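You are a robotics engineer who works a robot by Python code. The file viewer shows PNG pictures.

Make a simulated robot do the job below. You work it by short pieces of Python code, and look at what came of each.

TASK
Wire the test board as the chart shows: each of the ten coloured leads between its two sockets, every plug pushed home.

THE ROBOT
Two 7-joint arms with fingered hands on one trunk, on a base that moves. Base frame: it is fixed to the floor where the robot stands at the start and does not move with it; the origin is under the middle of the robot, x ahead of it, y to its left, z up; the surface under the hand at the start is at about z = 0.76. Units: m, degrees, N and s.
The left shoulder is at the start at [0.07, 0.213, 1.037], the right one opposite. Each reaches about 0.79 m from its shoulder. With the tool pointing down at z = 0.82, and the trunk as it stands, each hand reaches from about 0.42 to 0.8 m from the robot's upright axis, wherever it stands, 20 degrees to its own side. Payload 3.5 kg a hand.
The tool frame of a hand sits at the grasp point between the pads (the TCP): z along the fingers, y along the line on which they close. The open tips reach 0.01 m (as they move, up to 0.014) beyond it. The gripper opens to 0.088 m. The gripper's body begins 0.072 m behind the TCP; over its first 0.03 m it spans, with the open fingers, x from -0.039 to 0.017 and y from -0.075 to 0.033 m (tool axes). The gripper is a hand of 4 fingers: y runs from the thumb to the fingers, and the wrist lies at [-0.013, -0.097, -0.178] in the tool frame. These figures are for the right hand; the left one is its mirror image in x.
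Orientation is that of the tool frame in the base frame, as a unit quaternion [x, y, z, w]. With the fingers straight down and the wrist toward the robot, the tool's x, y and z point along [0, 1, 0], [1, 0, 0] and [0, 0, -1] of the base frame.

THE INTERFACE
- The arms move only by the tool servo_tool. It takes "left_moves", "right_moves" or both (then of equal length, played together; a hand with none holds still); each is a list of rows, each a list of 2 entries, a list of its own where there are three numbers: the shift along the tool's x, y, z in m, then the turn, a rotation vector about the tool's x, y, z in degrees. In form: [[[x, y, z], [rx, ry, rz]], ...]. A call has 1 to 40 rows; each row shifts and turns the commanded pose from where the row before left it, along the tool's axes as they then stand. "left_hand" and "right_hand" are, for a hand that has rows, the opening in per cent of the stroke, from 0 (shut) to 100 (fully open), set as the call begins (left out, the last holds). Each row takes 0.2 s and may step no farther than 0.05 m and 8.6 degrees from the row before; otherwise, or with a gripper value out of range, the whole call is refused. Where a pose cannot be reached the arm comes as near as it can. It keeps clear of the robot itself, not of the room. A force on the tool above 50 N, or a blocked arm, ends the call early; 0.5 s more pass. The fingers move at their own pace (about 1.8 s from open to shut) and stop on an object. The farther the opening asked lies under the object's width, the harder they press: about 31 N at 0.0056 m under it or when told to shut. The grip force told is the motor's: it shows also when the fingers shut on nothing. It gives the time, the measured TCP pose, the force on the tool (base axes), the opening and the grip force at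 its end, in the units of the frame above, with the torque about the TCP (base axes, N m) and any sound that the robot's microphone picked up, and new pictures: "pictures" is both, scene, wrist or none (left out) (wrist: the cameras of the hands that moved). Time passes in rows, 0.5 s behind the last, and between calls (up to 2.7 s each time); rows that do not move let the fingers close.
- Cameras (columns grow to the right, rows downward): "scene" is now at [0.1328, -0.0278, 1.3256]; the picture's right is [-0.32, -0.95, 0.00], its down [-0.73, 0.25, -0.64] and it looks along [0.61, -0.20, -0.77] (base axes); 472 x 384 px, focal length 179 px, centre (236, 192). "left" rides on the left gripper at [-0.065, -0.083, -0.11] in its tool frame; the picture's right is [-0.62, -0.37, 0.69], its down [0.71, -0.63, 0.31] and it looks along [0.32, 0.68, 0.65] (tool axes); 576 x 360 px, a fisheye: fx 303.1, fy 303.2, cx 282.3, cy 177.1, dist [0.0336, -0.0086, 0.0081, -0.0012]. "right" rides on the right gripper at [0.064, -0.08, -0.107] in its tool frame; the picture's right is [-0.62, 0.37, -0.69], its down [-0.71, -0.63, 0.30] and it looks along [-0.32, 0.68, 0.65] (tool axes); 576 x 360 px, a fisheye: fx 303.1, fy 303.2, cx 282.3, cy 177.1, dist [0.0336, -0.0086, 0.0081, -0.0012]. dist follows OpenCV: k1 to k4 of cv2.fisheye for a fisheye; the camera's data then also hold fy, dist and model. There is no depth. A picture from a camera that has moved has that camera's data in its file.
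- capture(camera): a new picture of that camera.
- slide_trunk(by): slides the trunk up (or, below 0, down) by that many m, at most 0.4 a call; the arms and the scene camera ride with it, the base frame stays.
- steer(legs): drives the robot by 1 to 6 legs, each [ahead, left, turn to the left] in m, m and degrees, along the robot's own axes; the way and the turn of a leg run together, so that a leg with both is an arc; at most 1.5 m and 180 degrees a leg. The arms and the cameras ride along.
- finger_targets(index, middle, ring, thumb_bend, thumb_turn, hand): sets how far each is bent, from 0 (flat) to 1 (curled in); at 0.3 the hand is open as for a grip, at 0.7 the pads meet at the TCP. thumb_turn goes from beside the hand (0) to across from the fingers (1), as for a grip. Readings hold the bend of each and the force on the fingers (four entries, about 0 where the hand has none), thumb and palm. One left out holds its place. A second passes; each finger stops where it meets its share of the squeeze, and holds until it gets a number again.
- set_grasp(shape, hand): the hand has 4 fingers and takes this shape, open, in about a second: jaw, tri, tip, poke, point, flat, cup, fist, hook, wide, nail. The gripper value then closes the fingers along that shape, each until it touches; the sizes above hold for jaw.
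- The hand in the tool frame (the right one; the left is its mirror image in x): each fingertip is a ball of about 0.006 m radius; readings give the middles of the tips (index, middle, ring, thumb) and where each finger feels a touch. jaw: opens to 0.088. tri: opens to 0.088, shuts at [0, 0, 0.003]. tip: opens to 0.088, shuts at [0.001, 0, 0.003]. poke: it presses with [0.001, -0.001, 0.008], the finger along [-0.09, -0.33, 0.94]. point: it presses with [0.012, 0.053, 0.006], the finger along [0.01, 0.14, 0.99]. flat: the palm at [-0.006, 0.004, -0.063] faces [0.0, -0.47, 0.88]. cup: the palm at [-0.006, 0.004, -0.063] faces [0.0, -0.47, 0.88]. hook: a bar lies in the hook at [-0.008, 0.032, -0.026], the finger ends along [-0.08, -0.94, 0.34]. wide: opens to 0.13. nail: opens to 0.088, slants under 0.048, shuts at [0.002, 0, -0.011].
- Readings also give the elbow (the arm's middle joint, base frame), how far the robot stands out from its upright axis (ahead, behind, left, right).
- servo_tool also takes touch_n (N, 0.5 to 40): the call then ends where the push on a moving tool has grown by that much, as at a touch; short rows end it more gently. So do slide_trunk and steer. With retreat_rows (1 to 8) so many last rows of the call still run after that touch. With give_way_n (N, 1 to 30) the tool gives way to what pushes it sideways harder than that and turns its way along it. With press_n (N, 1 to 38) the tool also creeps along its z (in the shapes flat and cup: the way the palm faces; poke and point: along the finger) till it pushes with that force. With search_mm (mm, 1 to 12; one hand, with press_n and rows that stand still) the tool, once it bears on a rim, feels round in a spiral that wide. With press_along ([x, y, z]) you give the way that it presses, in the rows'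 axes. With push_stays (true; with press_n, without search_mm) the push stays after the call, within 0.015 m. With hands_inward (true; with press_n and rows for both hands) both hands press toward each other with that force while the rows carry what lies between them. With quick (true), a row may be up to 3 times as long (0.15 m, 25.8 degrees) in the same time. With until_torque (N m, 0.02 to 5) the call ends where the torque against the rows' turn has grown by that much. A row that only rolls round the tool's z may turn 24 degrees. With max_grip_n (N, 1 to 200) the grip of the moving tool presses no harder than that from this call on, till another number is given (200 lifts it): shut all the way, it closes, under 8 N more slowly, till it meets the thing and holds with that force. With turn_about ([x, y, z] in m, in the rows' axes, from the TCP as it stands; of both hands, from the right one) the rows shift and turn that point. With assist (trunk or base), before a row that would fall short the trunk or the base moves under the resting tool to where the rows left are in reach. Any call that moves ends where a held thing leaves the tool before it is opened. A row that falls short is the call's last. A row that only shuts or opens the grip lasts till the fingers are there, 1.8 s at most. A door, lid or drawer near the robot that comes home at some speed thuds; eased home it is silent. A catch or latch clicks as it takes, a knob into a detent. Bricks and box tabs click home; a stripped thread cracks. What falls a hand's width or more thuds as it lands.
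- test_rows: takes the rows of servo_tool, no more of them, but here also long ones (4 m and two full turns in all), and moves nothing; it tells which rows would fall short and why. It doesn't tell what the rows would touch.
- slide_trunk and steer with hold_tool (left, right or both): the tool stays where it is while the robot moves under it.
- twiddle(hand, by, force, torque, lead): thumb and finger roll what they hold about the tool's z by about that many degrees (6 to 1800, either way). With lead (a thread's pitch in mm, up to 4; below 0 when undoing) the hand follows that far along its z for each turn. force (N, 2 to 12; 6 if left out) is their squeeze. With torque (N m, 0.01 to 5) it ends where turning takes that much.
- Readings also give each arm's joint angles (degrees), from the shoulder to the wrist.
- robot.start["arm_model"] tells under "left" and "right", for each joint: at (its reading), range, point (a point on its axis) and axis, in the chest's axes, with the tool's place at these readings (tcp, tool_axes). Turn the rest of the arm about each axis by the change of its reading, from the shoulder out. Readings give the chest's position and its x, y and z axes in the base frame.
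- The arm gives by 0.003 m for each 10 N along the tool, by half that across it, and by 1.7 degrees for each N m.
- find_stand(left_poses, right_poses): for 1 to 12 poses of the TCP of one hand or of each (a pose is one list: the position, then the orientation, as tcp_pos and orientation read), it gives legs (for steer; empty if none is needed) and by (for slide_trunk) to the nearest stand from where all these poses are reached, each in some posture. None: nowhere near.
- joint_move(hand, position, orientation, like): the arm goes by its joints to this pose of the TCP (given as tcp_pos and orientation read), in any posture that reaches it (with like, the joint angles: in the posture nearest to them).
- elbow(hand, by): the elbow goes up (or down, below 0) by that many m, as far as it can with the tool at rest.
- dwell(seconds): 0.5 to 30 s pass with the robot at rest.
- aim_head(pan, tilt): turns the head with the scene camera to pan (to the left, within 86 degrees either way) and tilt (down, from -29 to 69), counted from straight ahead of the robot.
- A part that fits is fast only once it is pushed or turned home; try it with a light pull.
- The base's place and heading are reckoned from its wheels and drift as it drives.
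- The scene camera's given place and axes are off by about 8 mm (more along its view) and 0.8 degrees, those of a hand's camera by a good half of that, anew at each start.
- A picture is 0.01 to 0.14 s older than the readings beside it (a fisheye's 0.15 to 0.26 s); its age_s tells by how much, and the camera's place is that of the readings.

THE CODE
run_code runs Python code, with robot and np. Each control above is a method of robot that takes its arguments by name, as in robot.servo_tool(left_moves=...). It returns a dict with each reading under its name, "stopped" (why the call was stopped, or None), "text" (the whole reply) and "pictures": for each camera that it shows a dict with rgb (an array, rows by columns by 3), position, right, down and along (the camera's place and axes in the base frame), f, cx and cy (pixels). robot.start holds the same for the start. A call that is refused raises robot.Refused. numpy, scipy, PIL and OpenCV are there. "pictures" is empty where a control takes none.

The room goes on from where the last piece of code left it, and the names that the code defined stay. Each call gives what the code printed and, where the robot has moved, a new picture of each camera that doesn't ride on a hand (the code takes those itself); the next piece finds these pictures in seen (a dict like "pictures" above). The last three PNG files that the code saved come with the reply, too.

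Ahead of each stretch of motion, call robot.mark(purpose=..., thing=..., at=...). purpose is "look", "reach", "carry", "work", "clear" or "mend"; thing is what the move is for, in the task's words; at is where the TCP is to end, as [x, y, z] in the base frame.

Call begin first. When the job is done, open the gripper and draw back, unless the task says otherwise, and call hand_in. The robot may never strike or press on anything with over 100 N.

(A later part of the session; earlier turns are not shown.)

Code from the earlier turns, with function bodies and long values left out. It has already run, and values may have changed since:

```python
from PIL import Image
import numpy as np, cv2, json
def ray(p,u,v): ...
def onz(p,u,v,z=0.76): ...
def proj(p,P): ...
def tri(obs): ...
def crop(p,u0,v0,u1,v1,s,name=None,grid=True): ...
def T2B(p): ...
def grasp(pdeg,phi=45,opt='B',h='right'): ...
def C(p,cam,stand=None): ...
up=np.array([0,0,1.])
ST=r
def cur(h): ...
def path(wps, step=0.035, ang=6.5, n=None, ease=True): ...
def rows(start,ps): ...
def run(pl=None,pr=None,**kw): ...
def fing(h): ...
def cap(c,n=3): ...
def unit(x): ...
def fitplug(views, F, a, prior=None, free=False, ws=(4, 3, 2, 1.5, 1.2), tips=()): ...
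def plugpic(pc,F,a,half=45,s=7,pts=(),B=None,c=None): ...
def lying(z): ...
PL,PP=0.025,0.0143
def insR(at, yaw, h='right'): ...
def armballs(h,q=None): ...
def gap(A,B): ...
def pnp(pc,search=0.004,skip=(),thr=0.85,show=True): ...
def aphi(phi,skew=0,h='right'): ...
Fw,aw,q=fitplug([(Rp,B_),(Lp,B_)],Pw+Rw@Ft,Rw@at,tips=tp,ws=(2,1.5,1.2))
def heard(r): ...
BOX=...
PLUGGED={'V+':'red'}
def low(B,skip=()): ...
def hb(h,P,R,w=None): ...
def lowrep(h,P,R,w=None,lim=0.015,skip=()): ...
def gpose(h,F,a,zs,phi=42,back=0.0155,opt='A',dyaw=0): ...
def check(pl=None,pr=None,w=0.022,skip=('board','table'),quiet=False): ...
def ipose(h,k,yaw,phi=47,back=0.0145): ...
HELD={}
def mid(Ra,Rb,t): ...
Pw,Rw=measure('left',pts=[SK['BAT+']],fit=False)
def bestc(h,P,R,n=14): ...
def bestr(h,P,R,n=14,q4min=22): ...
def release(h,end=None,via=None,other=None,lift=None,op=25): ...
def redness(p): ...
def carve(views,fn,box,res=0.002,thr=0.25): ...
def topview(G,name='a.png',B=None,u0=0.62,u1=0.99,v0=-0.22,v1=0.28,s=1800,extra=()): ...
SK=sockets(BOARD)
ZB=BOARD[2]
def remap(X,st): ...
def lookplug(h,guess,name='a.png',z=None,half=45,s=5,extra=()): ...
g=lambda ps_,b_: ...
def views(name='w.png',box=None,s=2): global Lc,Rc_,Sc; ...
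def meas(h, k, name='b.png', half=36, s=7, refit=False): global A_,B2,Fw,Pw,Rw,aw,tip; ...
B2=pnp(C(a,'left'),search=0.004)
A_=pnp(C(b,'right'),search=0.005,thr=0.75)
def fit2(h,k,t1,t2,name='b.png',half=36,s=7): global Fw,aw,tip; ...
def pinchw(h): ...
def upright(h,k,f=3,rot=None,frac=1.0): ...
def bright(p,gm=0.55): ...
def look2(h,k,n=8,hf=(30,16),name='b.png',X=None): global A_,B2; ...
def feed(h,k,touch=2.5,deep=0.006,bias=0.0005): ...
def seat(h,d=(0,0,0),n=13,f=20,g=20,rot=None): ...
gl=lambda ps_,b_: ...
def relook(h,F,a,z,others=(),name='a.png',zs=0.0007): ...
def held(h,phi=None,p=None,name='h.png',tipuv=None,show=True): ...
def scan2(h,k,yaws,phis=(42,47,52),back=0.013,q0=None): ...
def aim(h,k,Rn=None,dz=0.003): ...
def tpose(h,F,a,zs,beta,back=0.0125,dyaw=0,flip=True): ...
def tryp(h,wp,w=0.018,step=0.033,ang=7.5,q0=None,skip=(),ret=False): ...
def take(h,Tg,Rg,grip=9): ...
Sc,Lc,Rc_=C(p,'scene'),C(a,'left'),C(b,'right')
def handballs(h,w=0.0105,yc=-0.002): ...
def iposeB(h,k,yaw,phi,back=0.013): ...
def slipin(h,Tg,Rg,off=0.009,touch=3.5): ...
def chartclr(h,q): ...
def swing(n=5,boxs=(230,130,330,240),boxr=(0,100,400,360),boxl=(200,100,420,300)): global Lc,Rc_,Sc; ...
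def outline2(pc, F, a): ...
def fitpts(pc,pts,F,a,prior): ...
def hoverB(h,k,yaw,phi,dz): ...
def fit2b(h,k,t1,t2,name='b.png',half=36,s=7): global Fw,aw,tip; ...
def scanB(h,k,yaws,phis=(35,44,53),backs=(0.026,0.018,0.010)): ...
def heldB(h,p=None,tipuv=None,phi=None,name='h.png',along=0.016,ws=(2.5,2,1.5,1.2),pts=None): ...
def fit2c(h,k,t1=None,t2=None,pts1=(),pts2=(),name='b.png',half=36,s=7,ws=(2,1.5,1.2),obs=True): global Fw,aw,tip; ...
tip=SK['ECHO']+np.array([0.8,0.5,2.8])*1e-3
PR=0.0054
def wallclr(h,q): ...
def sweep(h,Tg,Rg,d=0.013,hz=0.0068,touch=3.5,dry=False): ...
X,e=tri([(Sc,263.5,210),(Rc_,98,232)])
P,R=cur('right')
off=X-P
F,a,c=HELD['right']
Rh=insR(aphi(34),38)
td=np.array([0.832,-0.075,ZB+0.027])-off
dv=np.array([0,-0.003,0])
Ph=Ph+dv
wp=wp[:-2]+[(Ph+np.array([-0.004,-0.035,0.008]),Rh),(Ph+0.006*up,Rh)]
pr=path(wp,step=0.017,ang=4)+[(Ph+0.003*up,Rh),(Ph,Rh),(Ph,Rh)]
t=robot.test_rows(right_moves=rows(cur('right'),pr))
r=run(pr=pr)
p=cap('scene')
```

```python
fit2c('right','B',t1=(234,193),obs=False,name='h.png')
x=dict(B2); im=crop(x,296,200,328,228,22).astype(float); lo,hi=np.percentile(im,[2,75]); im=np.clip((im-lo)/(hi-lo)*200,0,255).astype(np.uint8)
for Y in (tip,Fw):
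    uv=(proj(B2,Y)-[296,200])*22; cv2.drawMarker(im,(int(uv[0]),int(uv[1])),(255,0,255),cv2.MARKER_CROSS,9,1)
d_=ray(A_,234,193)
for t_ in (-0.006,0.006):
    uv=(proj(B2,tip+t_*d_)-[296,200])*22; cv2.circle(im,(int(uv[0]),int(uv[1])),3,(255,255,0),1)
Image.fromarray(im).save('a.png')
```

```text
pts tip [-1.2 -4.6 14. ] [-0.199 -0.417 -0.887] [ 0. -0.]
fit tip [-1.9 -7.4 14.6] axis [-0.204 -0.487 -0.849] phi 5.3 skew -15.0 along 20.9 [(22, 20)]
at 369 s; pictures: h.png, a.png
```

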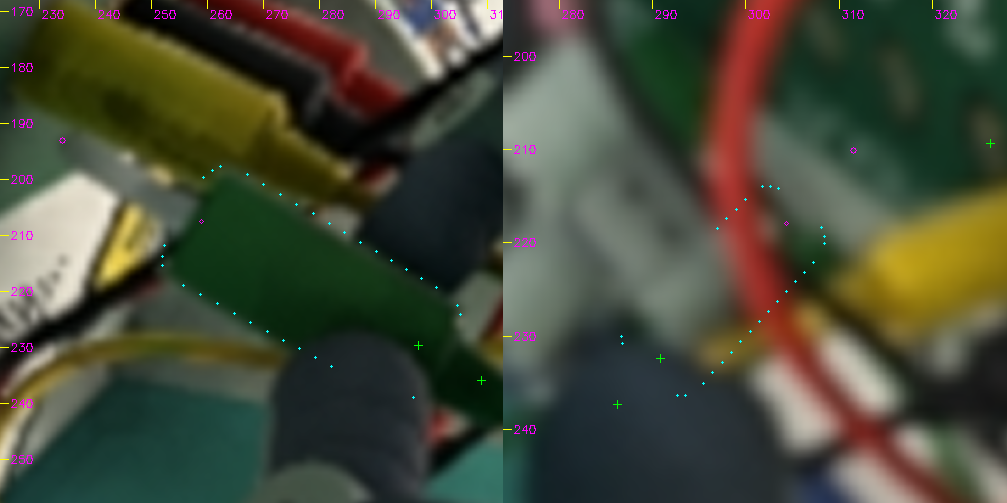

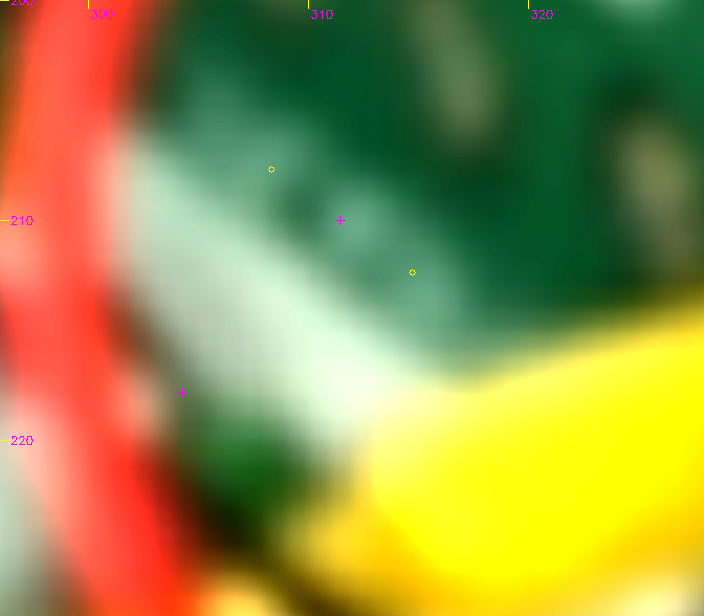

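```python
robot.mark(purpose='mend',thing='green plug: stand it upright in the pinch before B',at=list(T2B(cur('right')[0]+np.array([-0.007,-0.016,-0.012]))))
P,R=cur('right'); d0=np.array([-0.001,-0.004,0]); ps=[(P+d0*0.6-0.003*up,R),(P+d0-0.007*up,R),(P+d0-0.010*up,R)]+[(P+d0-(0.010+0.0015*k)*up,R) for k in range(1,8)]
print(lowrep('right',P+d0-0.015*up,R,0.012,lim=0.02))
r=run(pr=ps,touch_n=2); fing('right'); print('sank',np.round((cur('right')[0]-P)*1e3,1))
meas('right','B',name='h.png')
```

```text
{'board': (0.016, 12), 'BAT-': (0.012, 29), 'A': (0.004, 24)}
t 370.6 stopped stopped in row 5 (right hand): the force on the tool changed by as much as was asked; the commanded pose now lies on the row's line, as far along as the tool got base [0.3423, 0.1115, -18.5] chest [0.3427, 0.1105, 1.2699]
right T [0.8007 0.0881 0.8245] F [0.1, -0.3, 0.8] w 0.0071 gf 4.0 q [73.3, 24.4, 25.5, 62.3, -47.9, -29.2, -159.6] elbT [ 0.604 -0.136  1.167]
  err right [0.1 0.8 8.1] [0. 0. 0.]
right ff [3.8, 0.0, 0.0, 0.1, 4.0, 0.1] tips [0.0031, 0.0079, -0.0117] [0.0015, -0.0118, -0.0112] ['right_touch: [[0.0034, 0.0036, -0.01], -, -, [0.0014, -0.008, -0.0111]]']
sank [ -0.9  -3.2 -12.4]
pnp 4 rms 0.12 [ 1.2 -0.7  0.2] [ 0.16  0.03 -0.01]
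pnp 2 rms 0.07 [ 0.1  0.5 -0.4] [-0.06  0.02  0.05]
tip rel socket mm [ -4.2 -11.4   3.7] axis [-0.203 -0.489 -0.848] pose diff [-2.1  0.6  0.8]
at 371 s; pictures: scene, h.png
```

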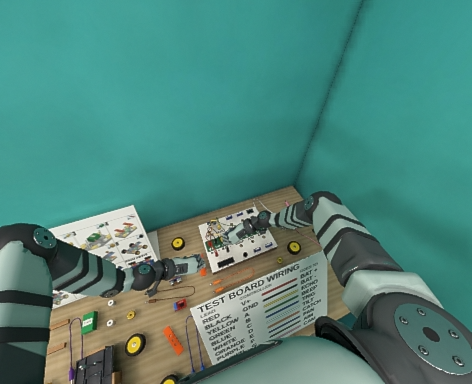

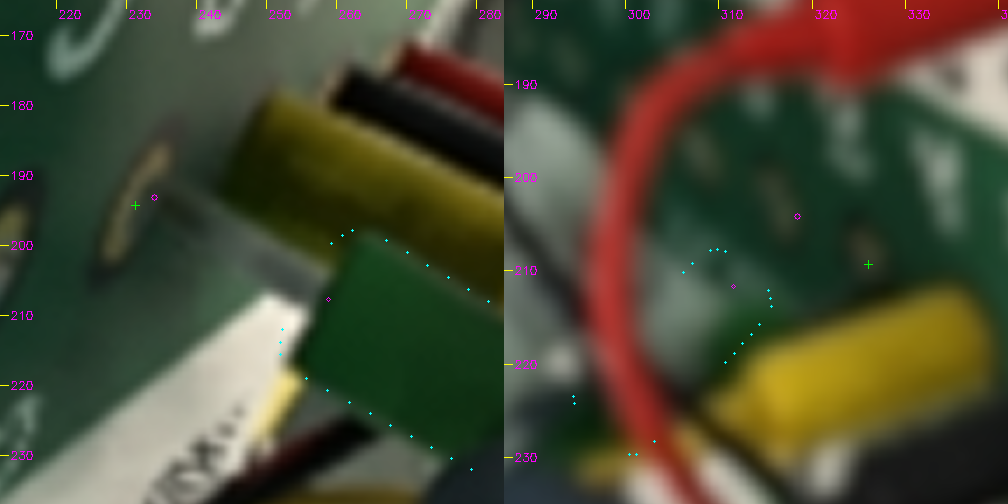

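```python
import inspect
look2('right','B',hf=(30,16))
print(np.round((onz(A_,234,193,ZB+0.0003)-SK['B'])*1e3,1), proj(A_,SK['B']), proj(B2,SK['B']))
print(cur('right'), ST['right_contact_force'])
```

```text
pnp 4 rms 0.13 [ 1.2 -0.7  0.2] [ 0.16  0.04 -0.01]
pnp 2 rms 0.07 [ 0.1  0.5 -0.5] [-0.06  0.02  0.05]
[-0.3  3.1  0.3] [231.30178051 194.23664045] [326.05616161 209.28268689]
(array([0.80068986, 0.08812803, 0.8245    ]), array([[-0.43801935, -0.62023709,  0.65072652],
       [-0.34309494,  0.7844084 ,  0.5167101 ],
       [-0.83091812,  0.00306804, -0.55638626]])) [0.1, -0.3, 0.8]
at 371 s; pictures: b.png
```

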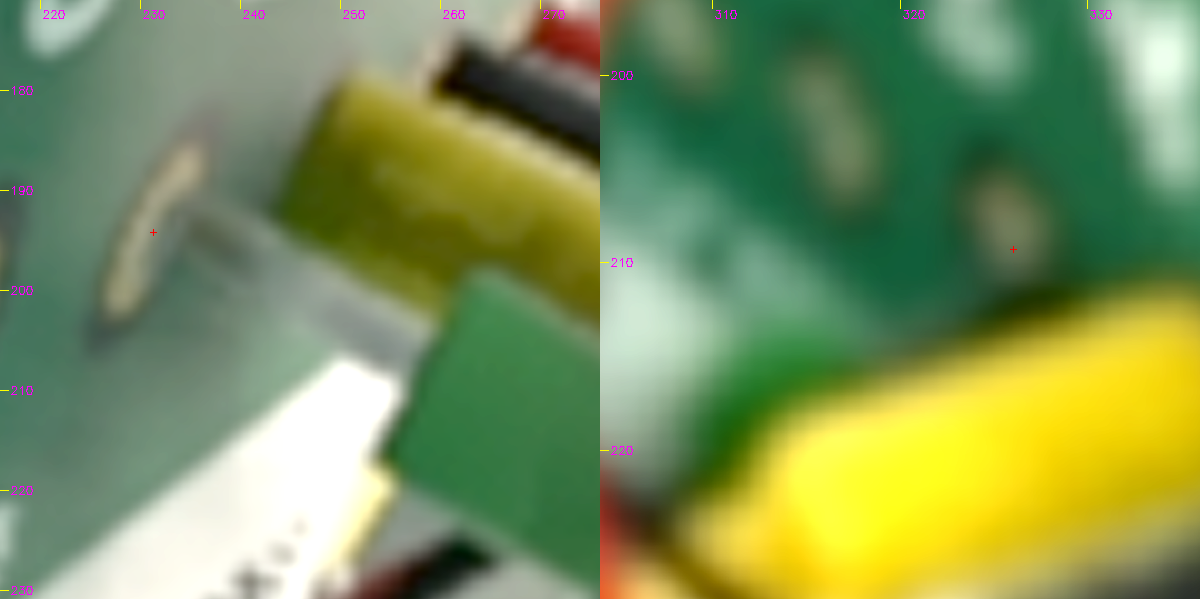

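```python
print(A_['position'],B2['position'],SK['B'],SK['A'])
for X in [(0,0.003),(0,0.006),(-0.003,0.003),(0.003,0.003),(-0.002,0.008)]:
    Y=SK['B']+np.r_[X,0.0]
    print(X,np.round(proj(A_,Y),1),np.round(proj(B2,Y),1))
im1=crop(bright(A_),190,140,350,280,4.5); im2=crop(bright(B2),270,170,360,250,630/80)
n=min(im1.shape[0],im2.shape[0]); Image.fromarray(np.hstack([im1[:n],im2[:n]])).save('a.png')
```

```text
[ 0.75006397 -0.06617313  0.82928433] [0.6572045  0.36725678 0.90526078] [0.78903296 0.07497635 0.7959192 ] [0.78870442 0.10293477 0.7959192 ]
(0, 0.003) [233.1 193.4] [327.2 210.1]
(0, 0.006) [234.9 192.5] [328.3 210.9]
(-0.003, 0.003) [235.4 188. ] [326.7 207.6]
(0.003, 0.003) [230.9 198.7] [327.7 212.5]
(-0.002, 0.008) [237.5 188.6] [328.8 209.7]
at 371 s; pictures: a.png
```

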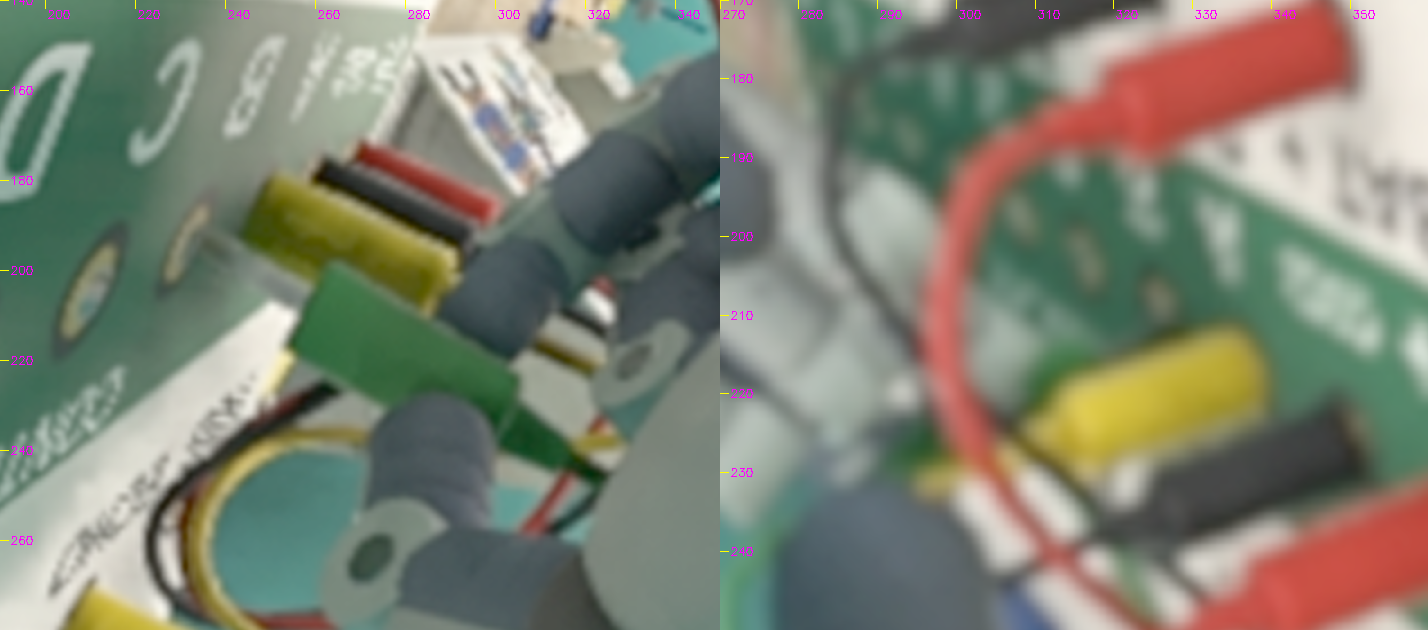

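```python
h='right'; k='B'
meas(h,k)
cw=pinchw(h); tp=onz(A_,234.3,192.3,ZB+0.0003); print('tip',np.round((tp-SK[k])*1e3,1),'pinch',np.round((cw-SK[k])*1e3,1), np.linalg.norm(cw-tp))
aw=unit(tp-cw); Fw=tp-PP*aw; print(aw,PP,PL)
fit2c(h,k,t1=(234.3,192.3),obs=False)
fing(h)
```

```text
pnp 4 rms 0.13 [ 1.2 -0.7  0.2] [ 0.16  0.04 -0.01]
pnp 2 rms 0.08 [ 0.1  0.5 -0.5] [-0.06  0.02  0.05]
tip rel socket mm [ -4.2 -11.4   3.7] axis [-0.203 -0.489 -0.849] pose diff [-2.1  0.6  0.9]
tip [-0.7  3.1  0.3] pinch [ 2.7  5.6 33.6] 0.033578094633762
[-0.10252236 -0.07320146 -0.99203362] 0.0143 0.025
pts tip [-1.4  0.7  0.9] [-0.121 -0.149 -0.981] [-0.  0.]
fit tip [-3.2 -6.2  2.5] axis [-0.157 -0.258 -0.953] phi 17.3 skew -6.1 along 19.4 [(21, 21)]
right ff [3.8, 0.0, 0.0, 0.1, 4.0, 0.1] tips [0.0031, 0.0079, -0.0117] [0.0015, -0.0118, -0.0112] ['right_touch: [[0.0034, 0.0036, -0.01], -, -, [0.0014, -0.008, -0.0111]]']
at 371 s; pictures: b.png
```

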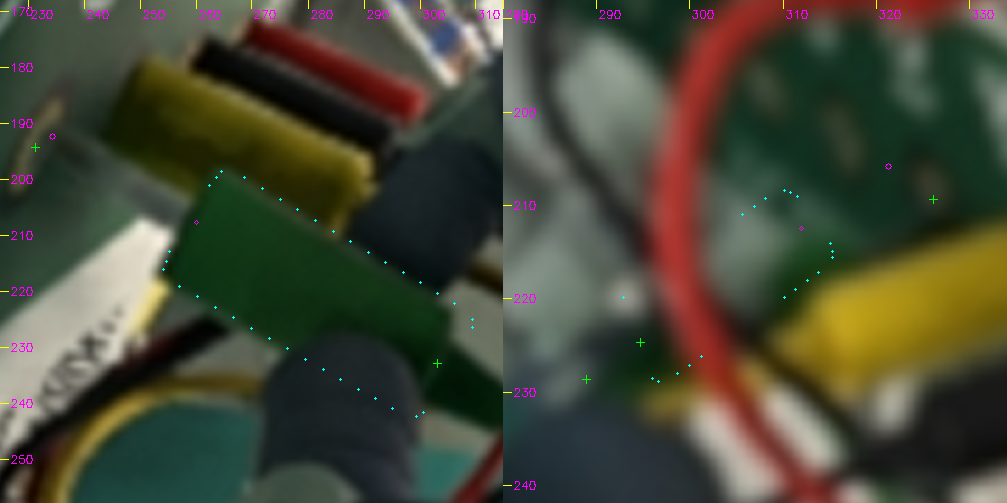

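```python
aw=unit(tp-cw); Fw=tp-PP*aw; tip=tp.copy()
ims=[plugpic(p,Fw,aw,hf,7*36/hf,B=None,pts=[SK[k],Fw-PL*aw,Fw-(PL+0.008)*aw],c=proj(p,Fw-0.006*aw)) for p,hf in ((A_,45),(B2,27))]; n=min(i.shape[0] for i in ims)
Image.fromarray(np.hstack([i[:n] for i in ims])).save('b.png')
```

```text
at 371 s; pictures: b.png
```

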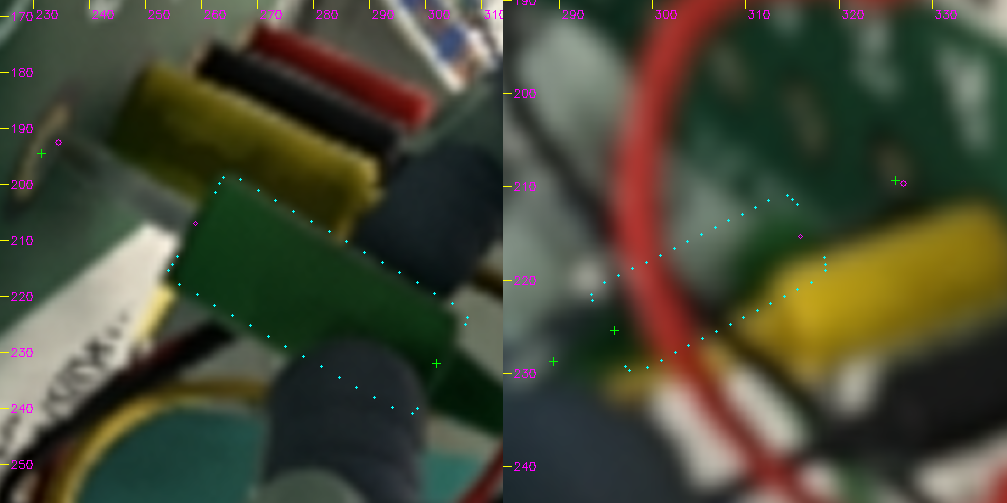

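```python
HELD[h]=(Rw.T@(Fw-Pw),Rw.T@aw,Rw.T@(cw-Pw))
robot.mark(purpose='work',thing='green plug into socket B',at=list(T2B(cur(h)[0]+np.array([0,-0.003,-0.014]))))
feed(h,k,touch=2,deep=0.007,bias=0.0)
look2(h,k)
```

```text
t 373.2 stopped stopped in row 9 (right hand): the force on the tool changed by as much as was asked; the commanded pose now lies on the row's line, as far along as the tool got base [0.3423, 0.1115, -18.5] chest [0.3426, 0.1105, 1.2699]
right T [0.799  0.0844 0.8235] F [-1.3, 0.0, 0.8] w 0.0065 gf 5.6 q [72.3, 24.5, 25.9, 60.5, -48.3, -30.2, -159.1] elbT [ 0.606 -0.139  1.162]
  err right [-2.1 -0.4  5.8] [0. 0. 0.]
tip rel socket mm [-2.4 -0.6 -0.7] F [-1.3, 0.0, 0.8]
right ff [5.2, 0.0, 0.0, 0.1, 5.0, 0.0] tips [0.0029, 0.0063, -0.0101] [0.0015, -0.0118, -0.0112] ['right_touch: [[0.0023, 0.0037, -0.0096], -, -, [0.0016, -0.0072, -0.0106]]']
pnp 4 rms 0.08 [-0.6  0.   0.4] [ 0.23 -0.02  0.04]
pnp 2 rms 0.06 [ 0.1  0.5 -0.4] [-0.06  0.02  0.04]
at 373 s; pictures: scene, b.png
```

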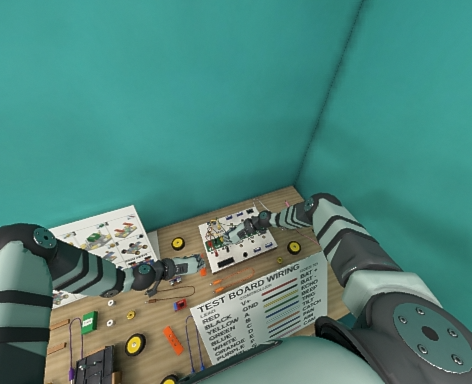

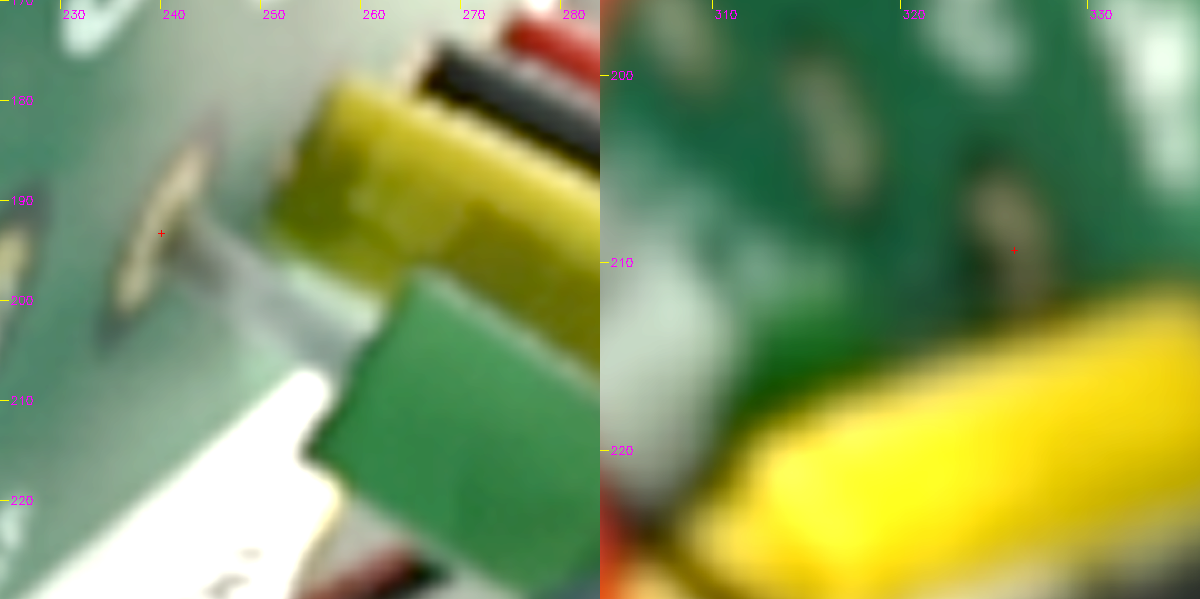

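```python
meas(h,k)
cw=pinchw(h); print('pinch',np.round((cw-SK[k])*1e3,1))
tp=SK[k]-0.001*up; aw=unit(tp-cw); Fw=tp-PP*aw; tip=tp.copy()
HELD[h]=(Rw.T@(Fw-Pw),Rw.T@aw,Rw.T@(cw-Pw))
ims=[plugpic(p,Fw,aw,hf,7*36/hf,B=None,pts=[SK[k],Fw-PL*aw,Fw-(PL+0.008)*aw],c=proj(p,Fw-0.006*aw)) for p,hf in ((A_,45),(B2,27))]; n=min(i.shape[0] for i in ims)
Image.fromarray(np.hstack([i[:n] for i in ims])).save('b.png')
print(aw)
```

```text
pnp 4 rms 0.20 [-0.3 -0.3  0.3] [ 0.   -0.19 -0.01]
pnp 2 rms 0.07 [ 0.1  0.5 -0.4] [-0.06  0.02  0.06]
tip rel socket mm [ 0.9 -1.1 -2.8] axis [-0.102 -0.075 -0.992] pose diff [ 1.2  0.1 -1.2]
pinch [ 4.9  1.7 30.4]
[-0.15443348 -0.05452838 -0.98649732]
at 373 s; pictures: b.png
```

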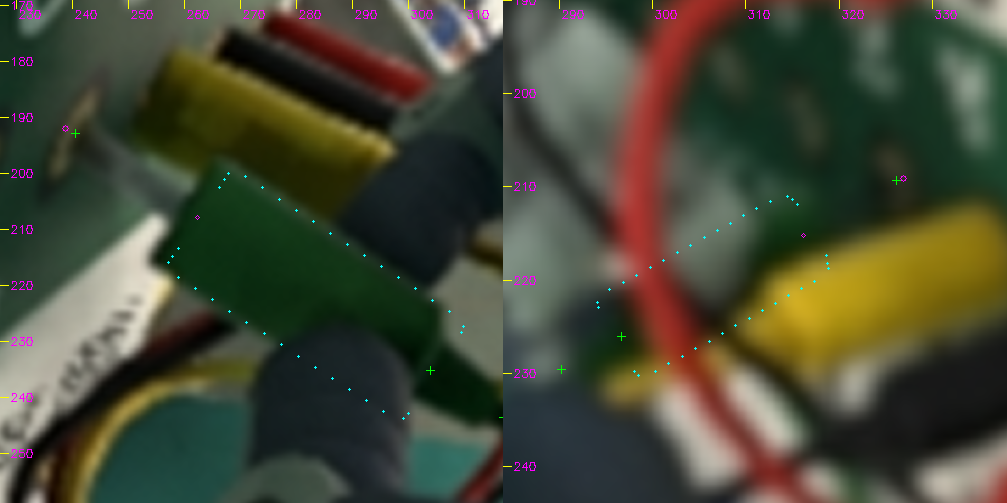

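```python
for ph in (34,38,42):
    for bk in (0.030,0.018):
        P_,R_=ipose(h,k,38,ph,bk); L_=low(hb(h,P_,R_,0.012),('table',k)); print(ph,bk,{a:np.round(b,3) for a,b in L_.items() if b[0]<0.02})
r=upright(h,k,f=3,rot=insR(aphi(40),38))
look2(h,k)
```

```text
34 0.03 {'board': array([ 0.016, 12.   ]), 'BAT-': array([1.0e-02, 2.9e+01]), 'A': array([9.0e-03, 2.4e+01])}
34 0.018 {'board': array([4.0e-03, 1.2e+01]), 'BAT-': array([7.0e-03, 2.9e+01]), 'A': array([9.0e-03, 2.4e+01])}
38 0.03 {'BAT-': array([1.1e-02, 2.9e+01]), 'A': array([9.0e-03, 2.4e+01])}
38 0.018 {'board': array([1.1e-02, 1.7e+01]), 'BAT-': array([8.0e-03, 2.9e+01]), 'A': array([9.0e-03, 2.4e+01])}
42 0.03 {'BAT-': array([1.2e-02, 2.9e+01]), 'A': array([9.0e-03, 2.4e+01])}
42 0.018 {'board': array([1.1e-02, 1.7e+01]), 'BAT-': array([9.0e-03, 2.9e+01]), 'A': array([9.0e-03, 2.5e+01])}
pinch offset mm [-4.9 -1.7  0. ] height 30.4 by touch [ -4.9  -1.7 -30.4]
t 375.1 stopped None base [0.3423, 0.1115, -18.5] chest [0.3427, 0.1106, 1.2699]
right T [0.7938 0.0822 0.8204] F [0.9, -0.1, 2.5] w 0.0061 gf 9.0 q [77.0, 23.5, 22.4, 65.3, -43.8, -28.3, -156.8] elbT [ 0.611 -0.135  1.179]
  err right [ 0.1 -0.1 -2.1] [-0.2 -0.1 -0.2]
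right ff [6.3, 0.1, 0.0, 0.0, 6.7, 0.0] tips [0.0027, 0.0085, -0.0091] [0.0015, -0.0118, -0.0112] ['right_touch: [[0.0022, 0.0039, -0.009], -, -, [0.0017, -0.0069, -0.0102]]']
[] mean F (T) [0.3 0.4 2.2]
pnp 4 rms 0.11 [ 0.2 -0.1 -0.5] [ 0.15  0.01 -0.03]
pnp 2 rms 0.11 [0.1 0.4 0.6] [-0.04  0.    0.08]
at 375 s; pictures: scene, b.png
```

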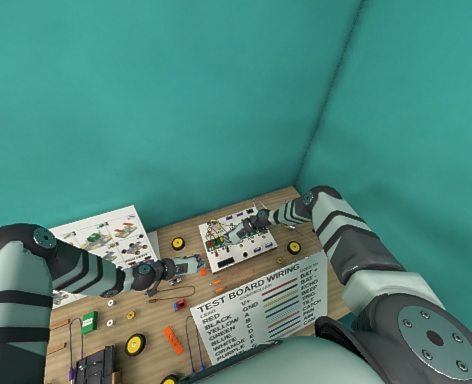

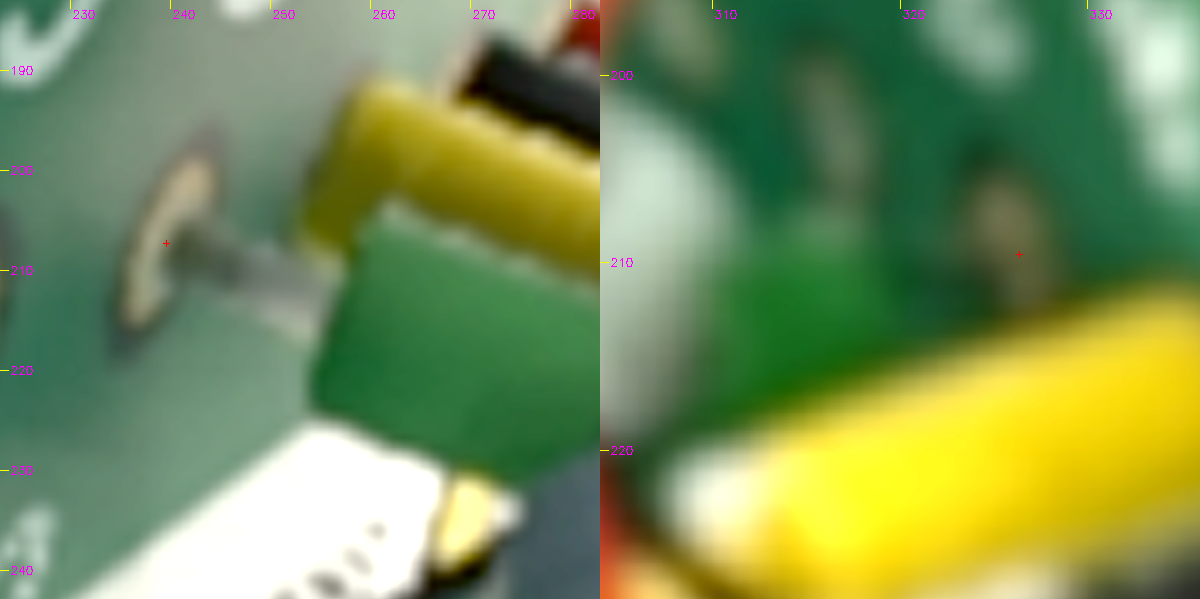

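```python
r=seat(h,n=13,f=23,g=30,rot=insR(aphi(43),38))
look2(h,k)
```

```text
t 377.9 stopped None base [0.3423, 0.1115, -18.5] chest [0.3397, 0.1113, 1.2689]
right T [0.7952 0.0822 0.808 ] F [-3.1, -2.1, 22.8] w 0.0055 gf 29.9 q [73.8, 22.1, 24.0, 59.2, -43.1, -31.6, -153.7] elbT [ 0.612 -0.127  1.168]
  err right [  1.6   0.1 -11.9] [ 0.7 -0.6  0.1]
right ff [29.8, 0.0, 0.0, 0.0, 31.6, 0.0] tips [0.0027, 0.0085, -0.0091] [-0.0002, -0.0107, -0.0122] ['right_touch: [[0.0035, 0.0043, -0.0074], -, -, [0.0025, -0.0075, -0.0096]]']
['heard: snap'] moved mm [  1.4  -0.  -12.4] F (T) [-2.4 -2.9 22.8]
pnp 5 rms 0.12 [-0.9  0.2 -0.1] [0.23 0.12 0.07]
pnp 1 rms 0.01 [-0.5  0.1  0. ] [-0.01 -0.06 -0.  ]
at 378 s; pictures: scene, b.png
```

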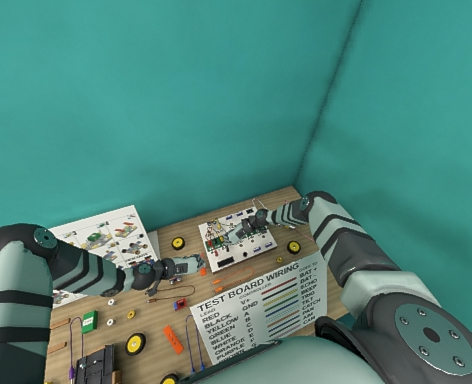

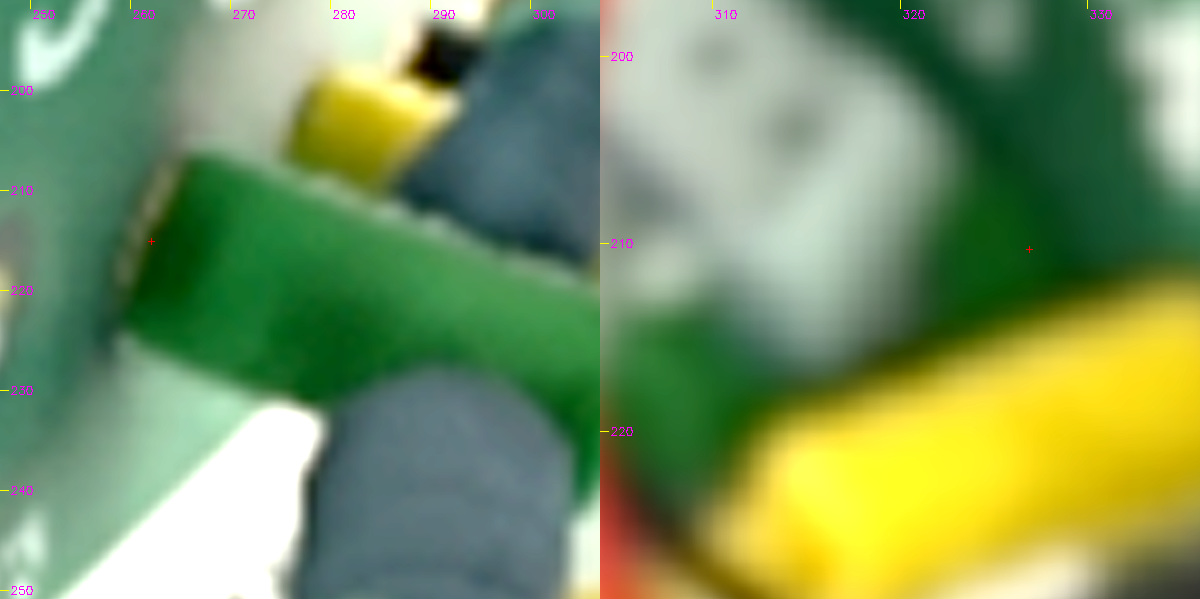

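```python
print(PLUGGED)
views('a.png',box=(190,190,310,275))
print(BOX)
```

```text
{'V+': 'red', 'BAT+': 'red', 'GND': 'black', 'BAT-': 'black', 'A': 'yellow', 'ECHO': 'yellow'}
{'board': (0.675, 0.905, -0.12, 0.179, np.float64(0.7957587164530273)), 'sonar': (0.879, 0.896, 0.094, 0.139, np.float64(0.8137587164530273)), 'sPAN': (0.882, 0.895, 0.013, 0.05, np.float64(0.8137587164530273)), 'sTILT': (0.882, 0.895, -0.043, -0.006, np.float64(0.8137587164530273)), 'mCAM': (0.873, 0.9, -0.102, -0.065, np.float64(0.8037587164530273)), 'bat': (0.681, 0.703, 0.08, 0.15, np.float64(0.8077587164530273)), 'buz': (0.681, 0.703, 0.018, 0.04, np.float64(0.8057587164530273)), 'sAIM': (0.686, 0.699, -0.043, -0.006, np.float64(0.8137587164530273)), 'sCATCH': (0.686, 0.699, -0.099, -0.062, np.float64(0.8137587164530273)), 'table': (0.35, 1.0, -0.41, 2, 0.7595), 'motorR': (0.725, 0.785, -0.26, -0.2, 0.7835), 'wheelR': (0.61, 0.68, -0.232, -0.162, 0.7865), 'gearR': (0.605, 0.635, -0.118, -0.088, 0.7715), 'pcb1': (0.73, 0.76, -0.38, -0.35, 0.7715), 'pcb2': (0.68, 0.7, -0.375, -0.325, 0.7675), 'wheelB': (0.82, 0.89, 0.252, 0.322, 0.7865), 'strip': (0.68, 0.775, 0.198, 0.222, 0.7655), 'sonar2': (0.69, 0.715, 0.3, 0.355, 0.7995), 'redmod': (0.595, 0.625, 0.298, 0.348, 0.7895)}
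at 378 s; pictures: a.png
```

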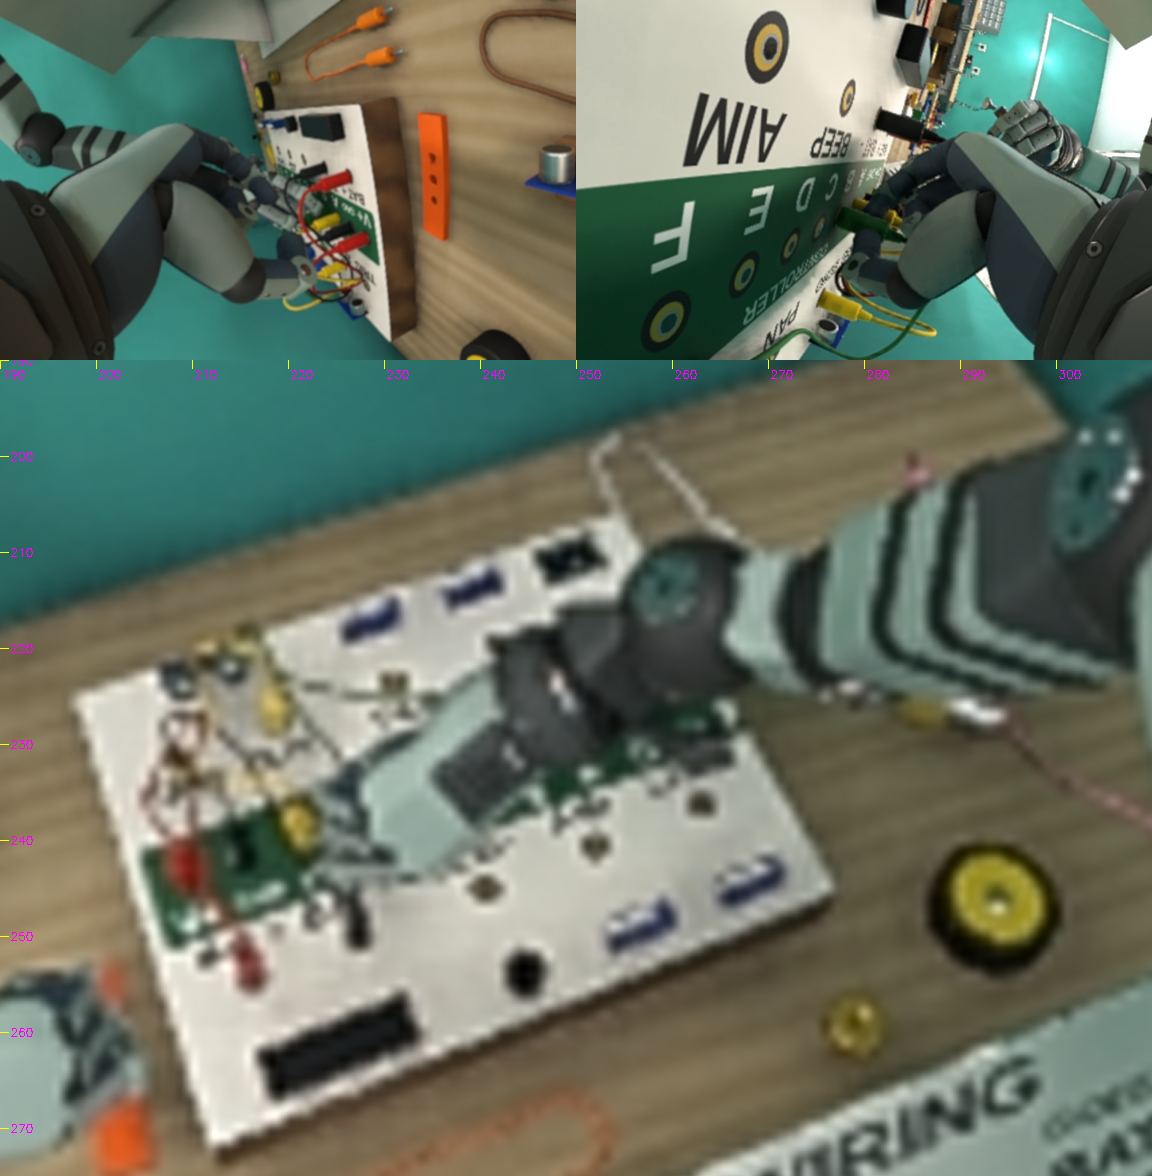

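```python
PLUGGED['B']='green'
```

```text
at 378 s; pictures: none, as the robot has not moved
```

```python
h='right'; P,R=cur(h); Re=grasp(-90,25,'B',h); Pe=np.array([0.825,-0.045,0.865])
via=[(np.array([0.775,0.03,0.885]),mid(R,Re,0.2)),(np.array([0.795,-0.03,0.895]),mid(R,Re,0.62))]
P1=P+0.011*up
ps,Q=tryp(h,[(P1,R),(P1-0.012*R[:,2]+0.016*up,R)]+via+[(Pe,Re)],ret=True)
for q in Q[::2]: print(np.round(q))
print(min(gap(armballs(h,q),armballs('left',None)) for q in Q))
```

```text
20 rows {'chart': 0.043} {'B': 0.011} end [ 79.  29.  68.  88.  57.  52. -46.] lim [73. 47. 79. 33. 27. 62. 18.] dq 14 
[  81.   24.   20.   69.  -43.  -29. -154.]
[  90.   30.   17.   86.  -41.  -17. -154.]
[  95.   36.   16.   96.  -39.   -6. -151.]
[  96.   40.   17.  102.  -37.    5. -146.]
[  97.   42.   19.  106.  -34.   17. -139.]
[  97.   43.   22.  109.  -29.   30. -128.]
[  97.   42.   28.  111.  -18.   42. -113.]
[ 95.  40.  37. 109.   4.  50. -91.]
[ 88.  37.  53. 103.  31.  53. -67.]
[ 81.  31.  66.  91.  53.  52. -49.]
0.12884724635864714
at 378 s; pictures: none, as the robot has not moved
```

```python
ps=release(h,end=(Pe,Re),via=via)
robot.mark(purpose='reach',thing='second green plug',at=list(T2B(Pe)))
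r=run(pr=ps,right_hand=25)
views('a.png',box=(190,190,310,275))
```

```text
t 378.6 stopped None base [0.3424, 0.1115, -18.5] chest [0.3428, 0.1095, 1.2698]
right T [0.795  0.0819 0.8085] F [-0.6, -0.4, 4.7] w 0.0042 gf 30.2 q [75.2, 22.0, 22.9, 61.1, -42.5, -30.7, -153.8] elbT [ 0.612 -0.129  1.171]
  err right [-0.2 -0.3 -9.1] [-0.6  0.5  0.2]
right ff [27.0, 0.1, 0.0, 0.0, 28.4, 0.0] tips [0.0033, 0.0066, -0.0093] [-0.0002, -0.0107, -0.0122] ['right_touch: [[0.0026, 0.0035, -0.0066], -, -, [0.0021, -0.0069, -0.0087]]']
t 385.1 stopped None base [0.3423, 0.1115, -18.5] chest [0.3439, 0.1108, 1.269]
right T [ 0.8239 -0.0476  0.8634] F [0.1, 0.1, -0.1] w 0.0222 gf 0.1 q [79.1, 30.1, 68.1, 90.1, 58.0, 53.1, -44.0] elbT [ 0.612 -0.154  1.207]
  err right [-1.1 -2.6 -1.6] [ 0.2  0.  -0.2]
at 385 s; pictures: scene, a.png
```

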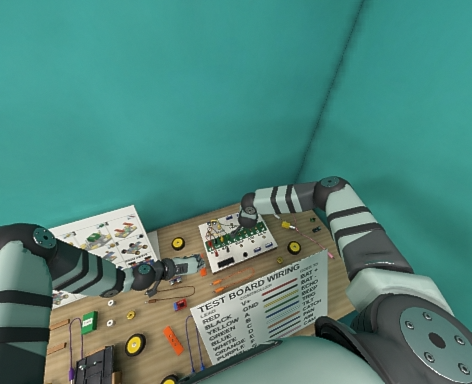

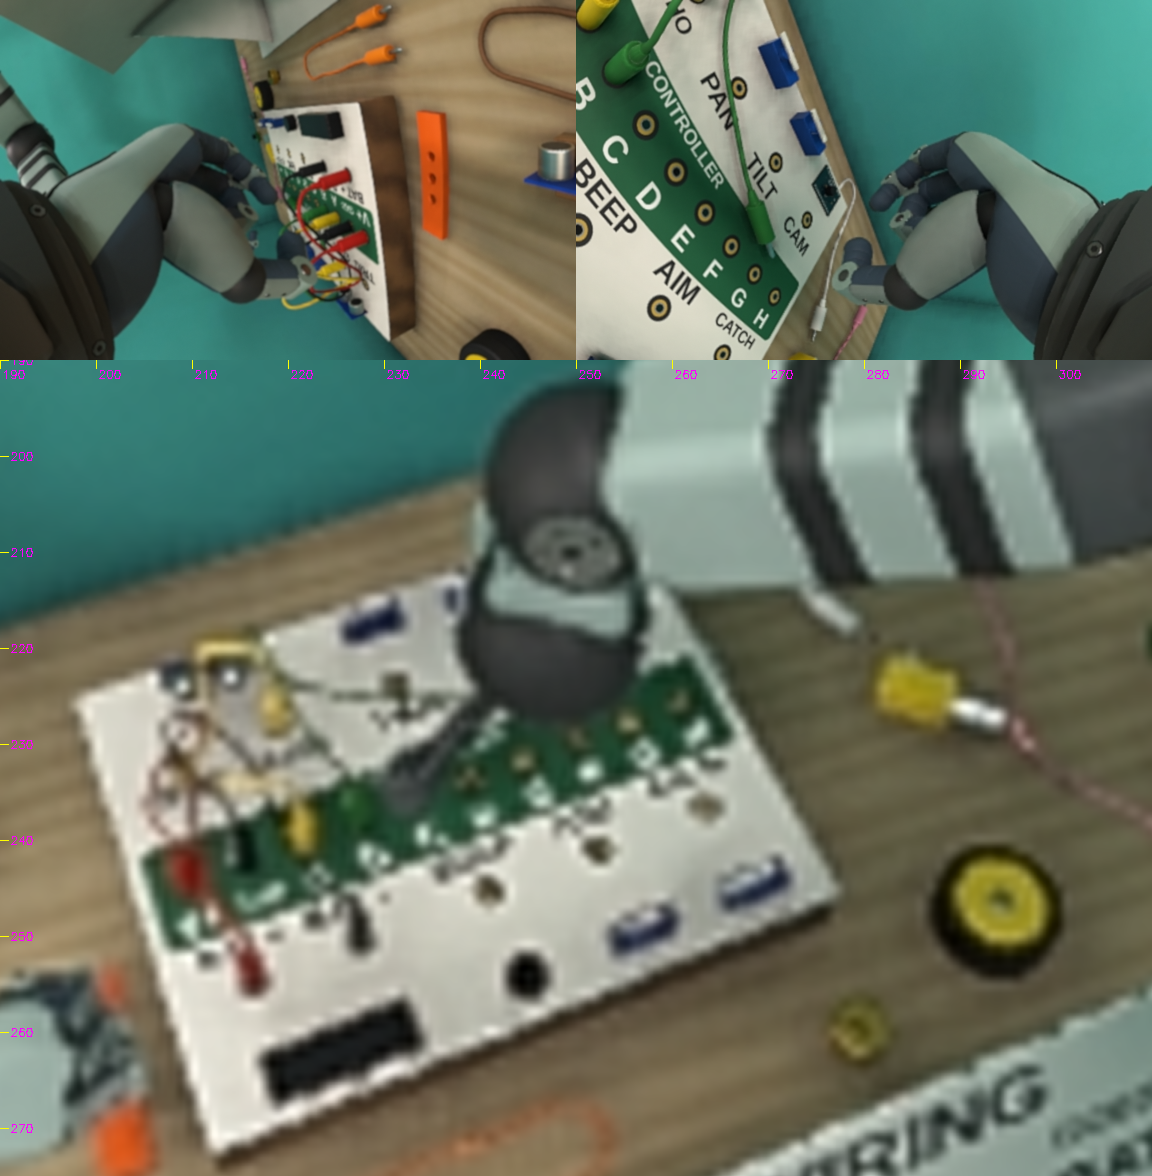

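```python
pc=pnp(Rc_,search=0.004)
z=ZB+PR
F=onz(pc,190,241,z); E=onz(pc,180,203,z); a=unit(F-E); print(F,E,a,np.linalg.norm(F-E))
F,a,dP=relook(h,F,a,z)
Tg,Rg=gpose(h,F-dP*np.array([1,1,0]),a,ZB,phi=25,back=0.016,opt='B'); print(Tg,lowrep(h,Tg,Rg,0.022))
```

```text
pnp 8 rms 0.05 [-0.6 -1.  -2.6] [ 0.15  0.02 -0.  ]
[ 0.80921058 -0.05216123  0.8013192 ] [ 0.81840579 -0.02765987  0.8013192 ] [-0.35136483 -0.93623862  0.        ] 0.026169996445466984
pnp 8 rms 0.05 [-0.6 -1.  -2.6] [0.16 0.02 0.  ]
[ 0.8067 -0.0456  0.8072] yaw -98.2 az -0.15 [(34, 34)] pose diff [-1.9  2.6  0.2]
[ 0.81193394 -0.03934634  0.79326083] {'board': (-0.001, 17)}
at 385 s; pictures: a.png
```

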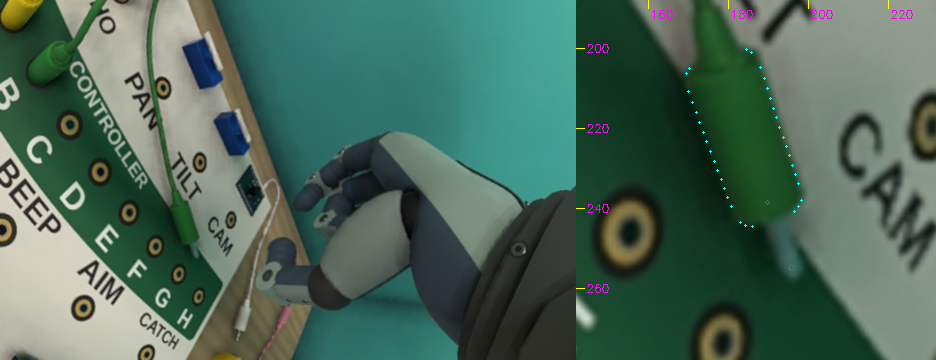

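```python
F1,a1=F.copy(),a.copy()
Lp=pnp(C(cap('left',8),'left'),search=0.004); pc=pnp(C(cap('right',6),'right'),search=0.003)
F2,a2,q=fitplug([(pc,None)],onz(pc,190,239,z),np.array([-0.3,-0.95,0]),prior=lying(z),ws=(4,3,2,1.5,1.2)); print(F2,a2,q)
ims=[plugpic(pc,F1,a1,40,5),plugpic(pc,F2,a2,40,5),plugpic(Lp,F1,a1,20,10,c=proj(Lp,F2)),plugpic(Lp,F2,a2,20,10,c=proj(Lp,F2))]
Image.fromarray(np.vstack([np.hstack(ims[:2]),np.hstack(ims[2:])])).save('a.png')
```

```text
pnp 2 rms 0.09 [ 0.1  0.8 -0.5] [-0.1   0.02  0.06]
pnp 8 rms 0.05 [-0.6 -1.  -2.6] [0.16 0.02 0.  ]
[ 0.8105255  -0.05127525  0.80134808] [-2.09957068e-01 -9.77710602e-01  9.30560954e-05] [(22, 21)]
at 385 s; pictures: a.png
```

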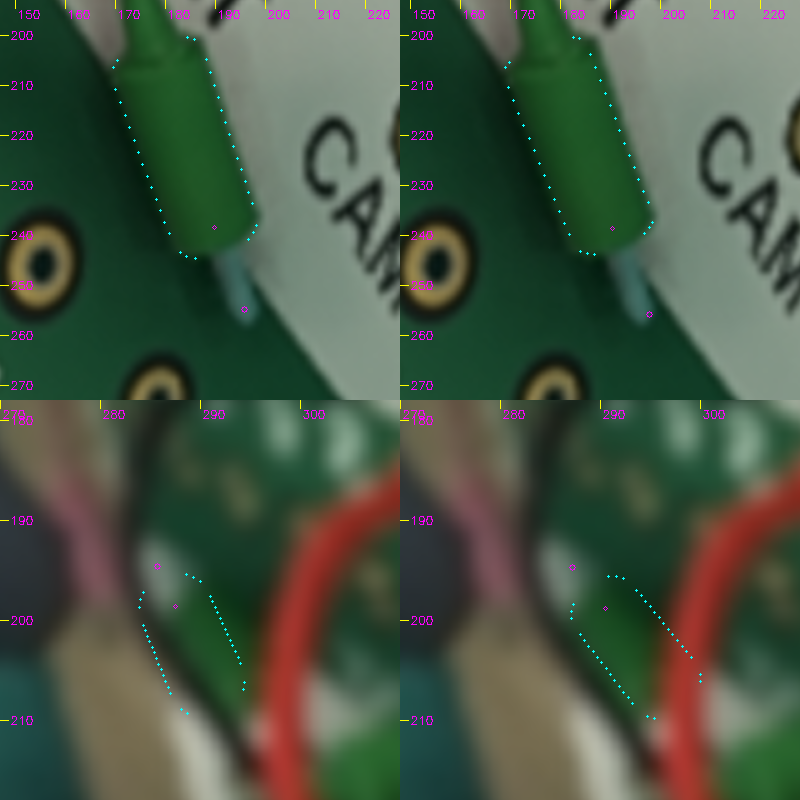

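```python
F3,a3,q=fitplug([(pc,None)],F2,unit([-0.15,-0.97,-0.15]),prior=lambda F,a:[(F[2]-ZB-0.0054)/0.0002,a[2]/0.5],ws=(3,2,1.5,1.2),tips=[(pc,196.7,256.8)],free=True); print(F3,a3,q)
F4,a4,q=fitplug([(pc,None)],F2,unit([-0.15,-0.97,-0.15]),prior=lambda F,a:[(F[2]-ZB-0.0054)/0.0002,a[2]/0.5],ws=(3,2,1.5,1.2),tips=[(pc,196.7,256.8)]); print(F4,a4,q)
ims=[plugpic(pc,F3,a3,40,5),plugpic(pc,F4,a4,40,5),plugpic(Lp,F3,a3,20,10,c=proj(Lp,F2)),plugpic(Lp,F4,a4,20,10,c=proj(Lp,F2))]
Image.fromarray(np.vstack([np.hstack(ims[:2]),np.hstack(ims[2:])])).save('a.png')
```

```text
r,L [0.00576828 0.02410125]
[ 0.81014808 -0.05084185  0.80131892] [-0.27605521 -0.96092787  0.02027697] [(35, 34)]
[ 0.81024407 -0.05136317  0.80132853] [-0.25682736 -0.96621428 -0.02167209] [(25, 18)]
at 385 s; pictures: a.png
```

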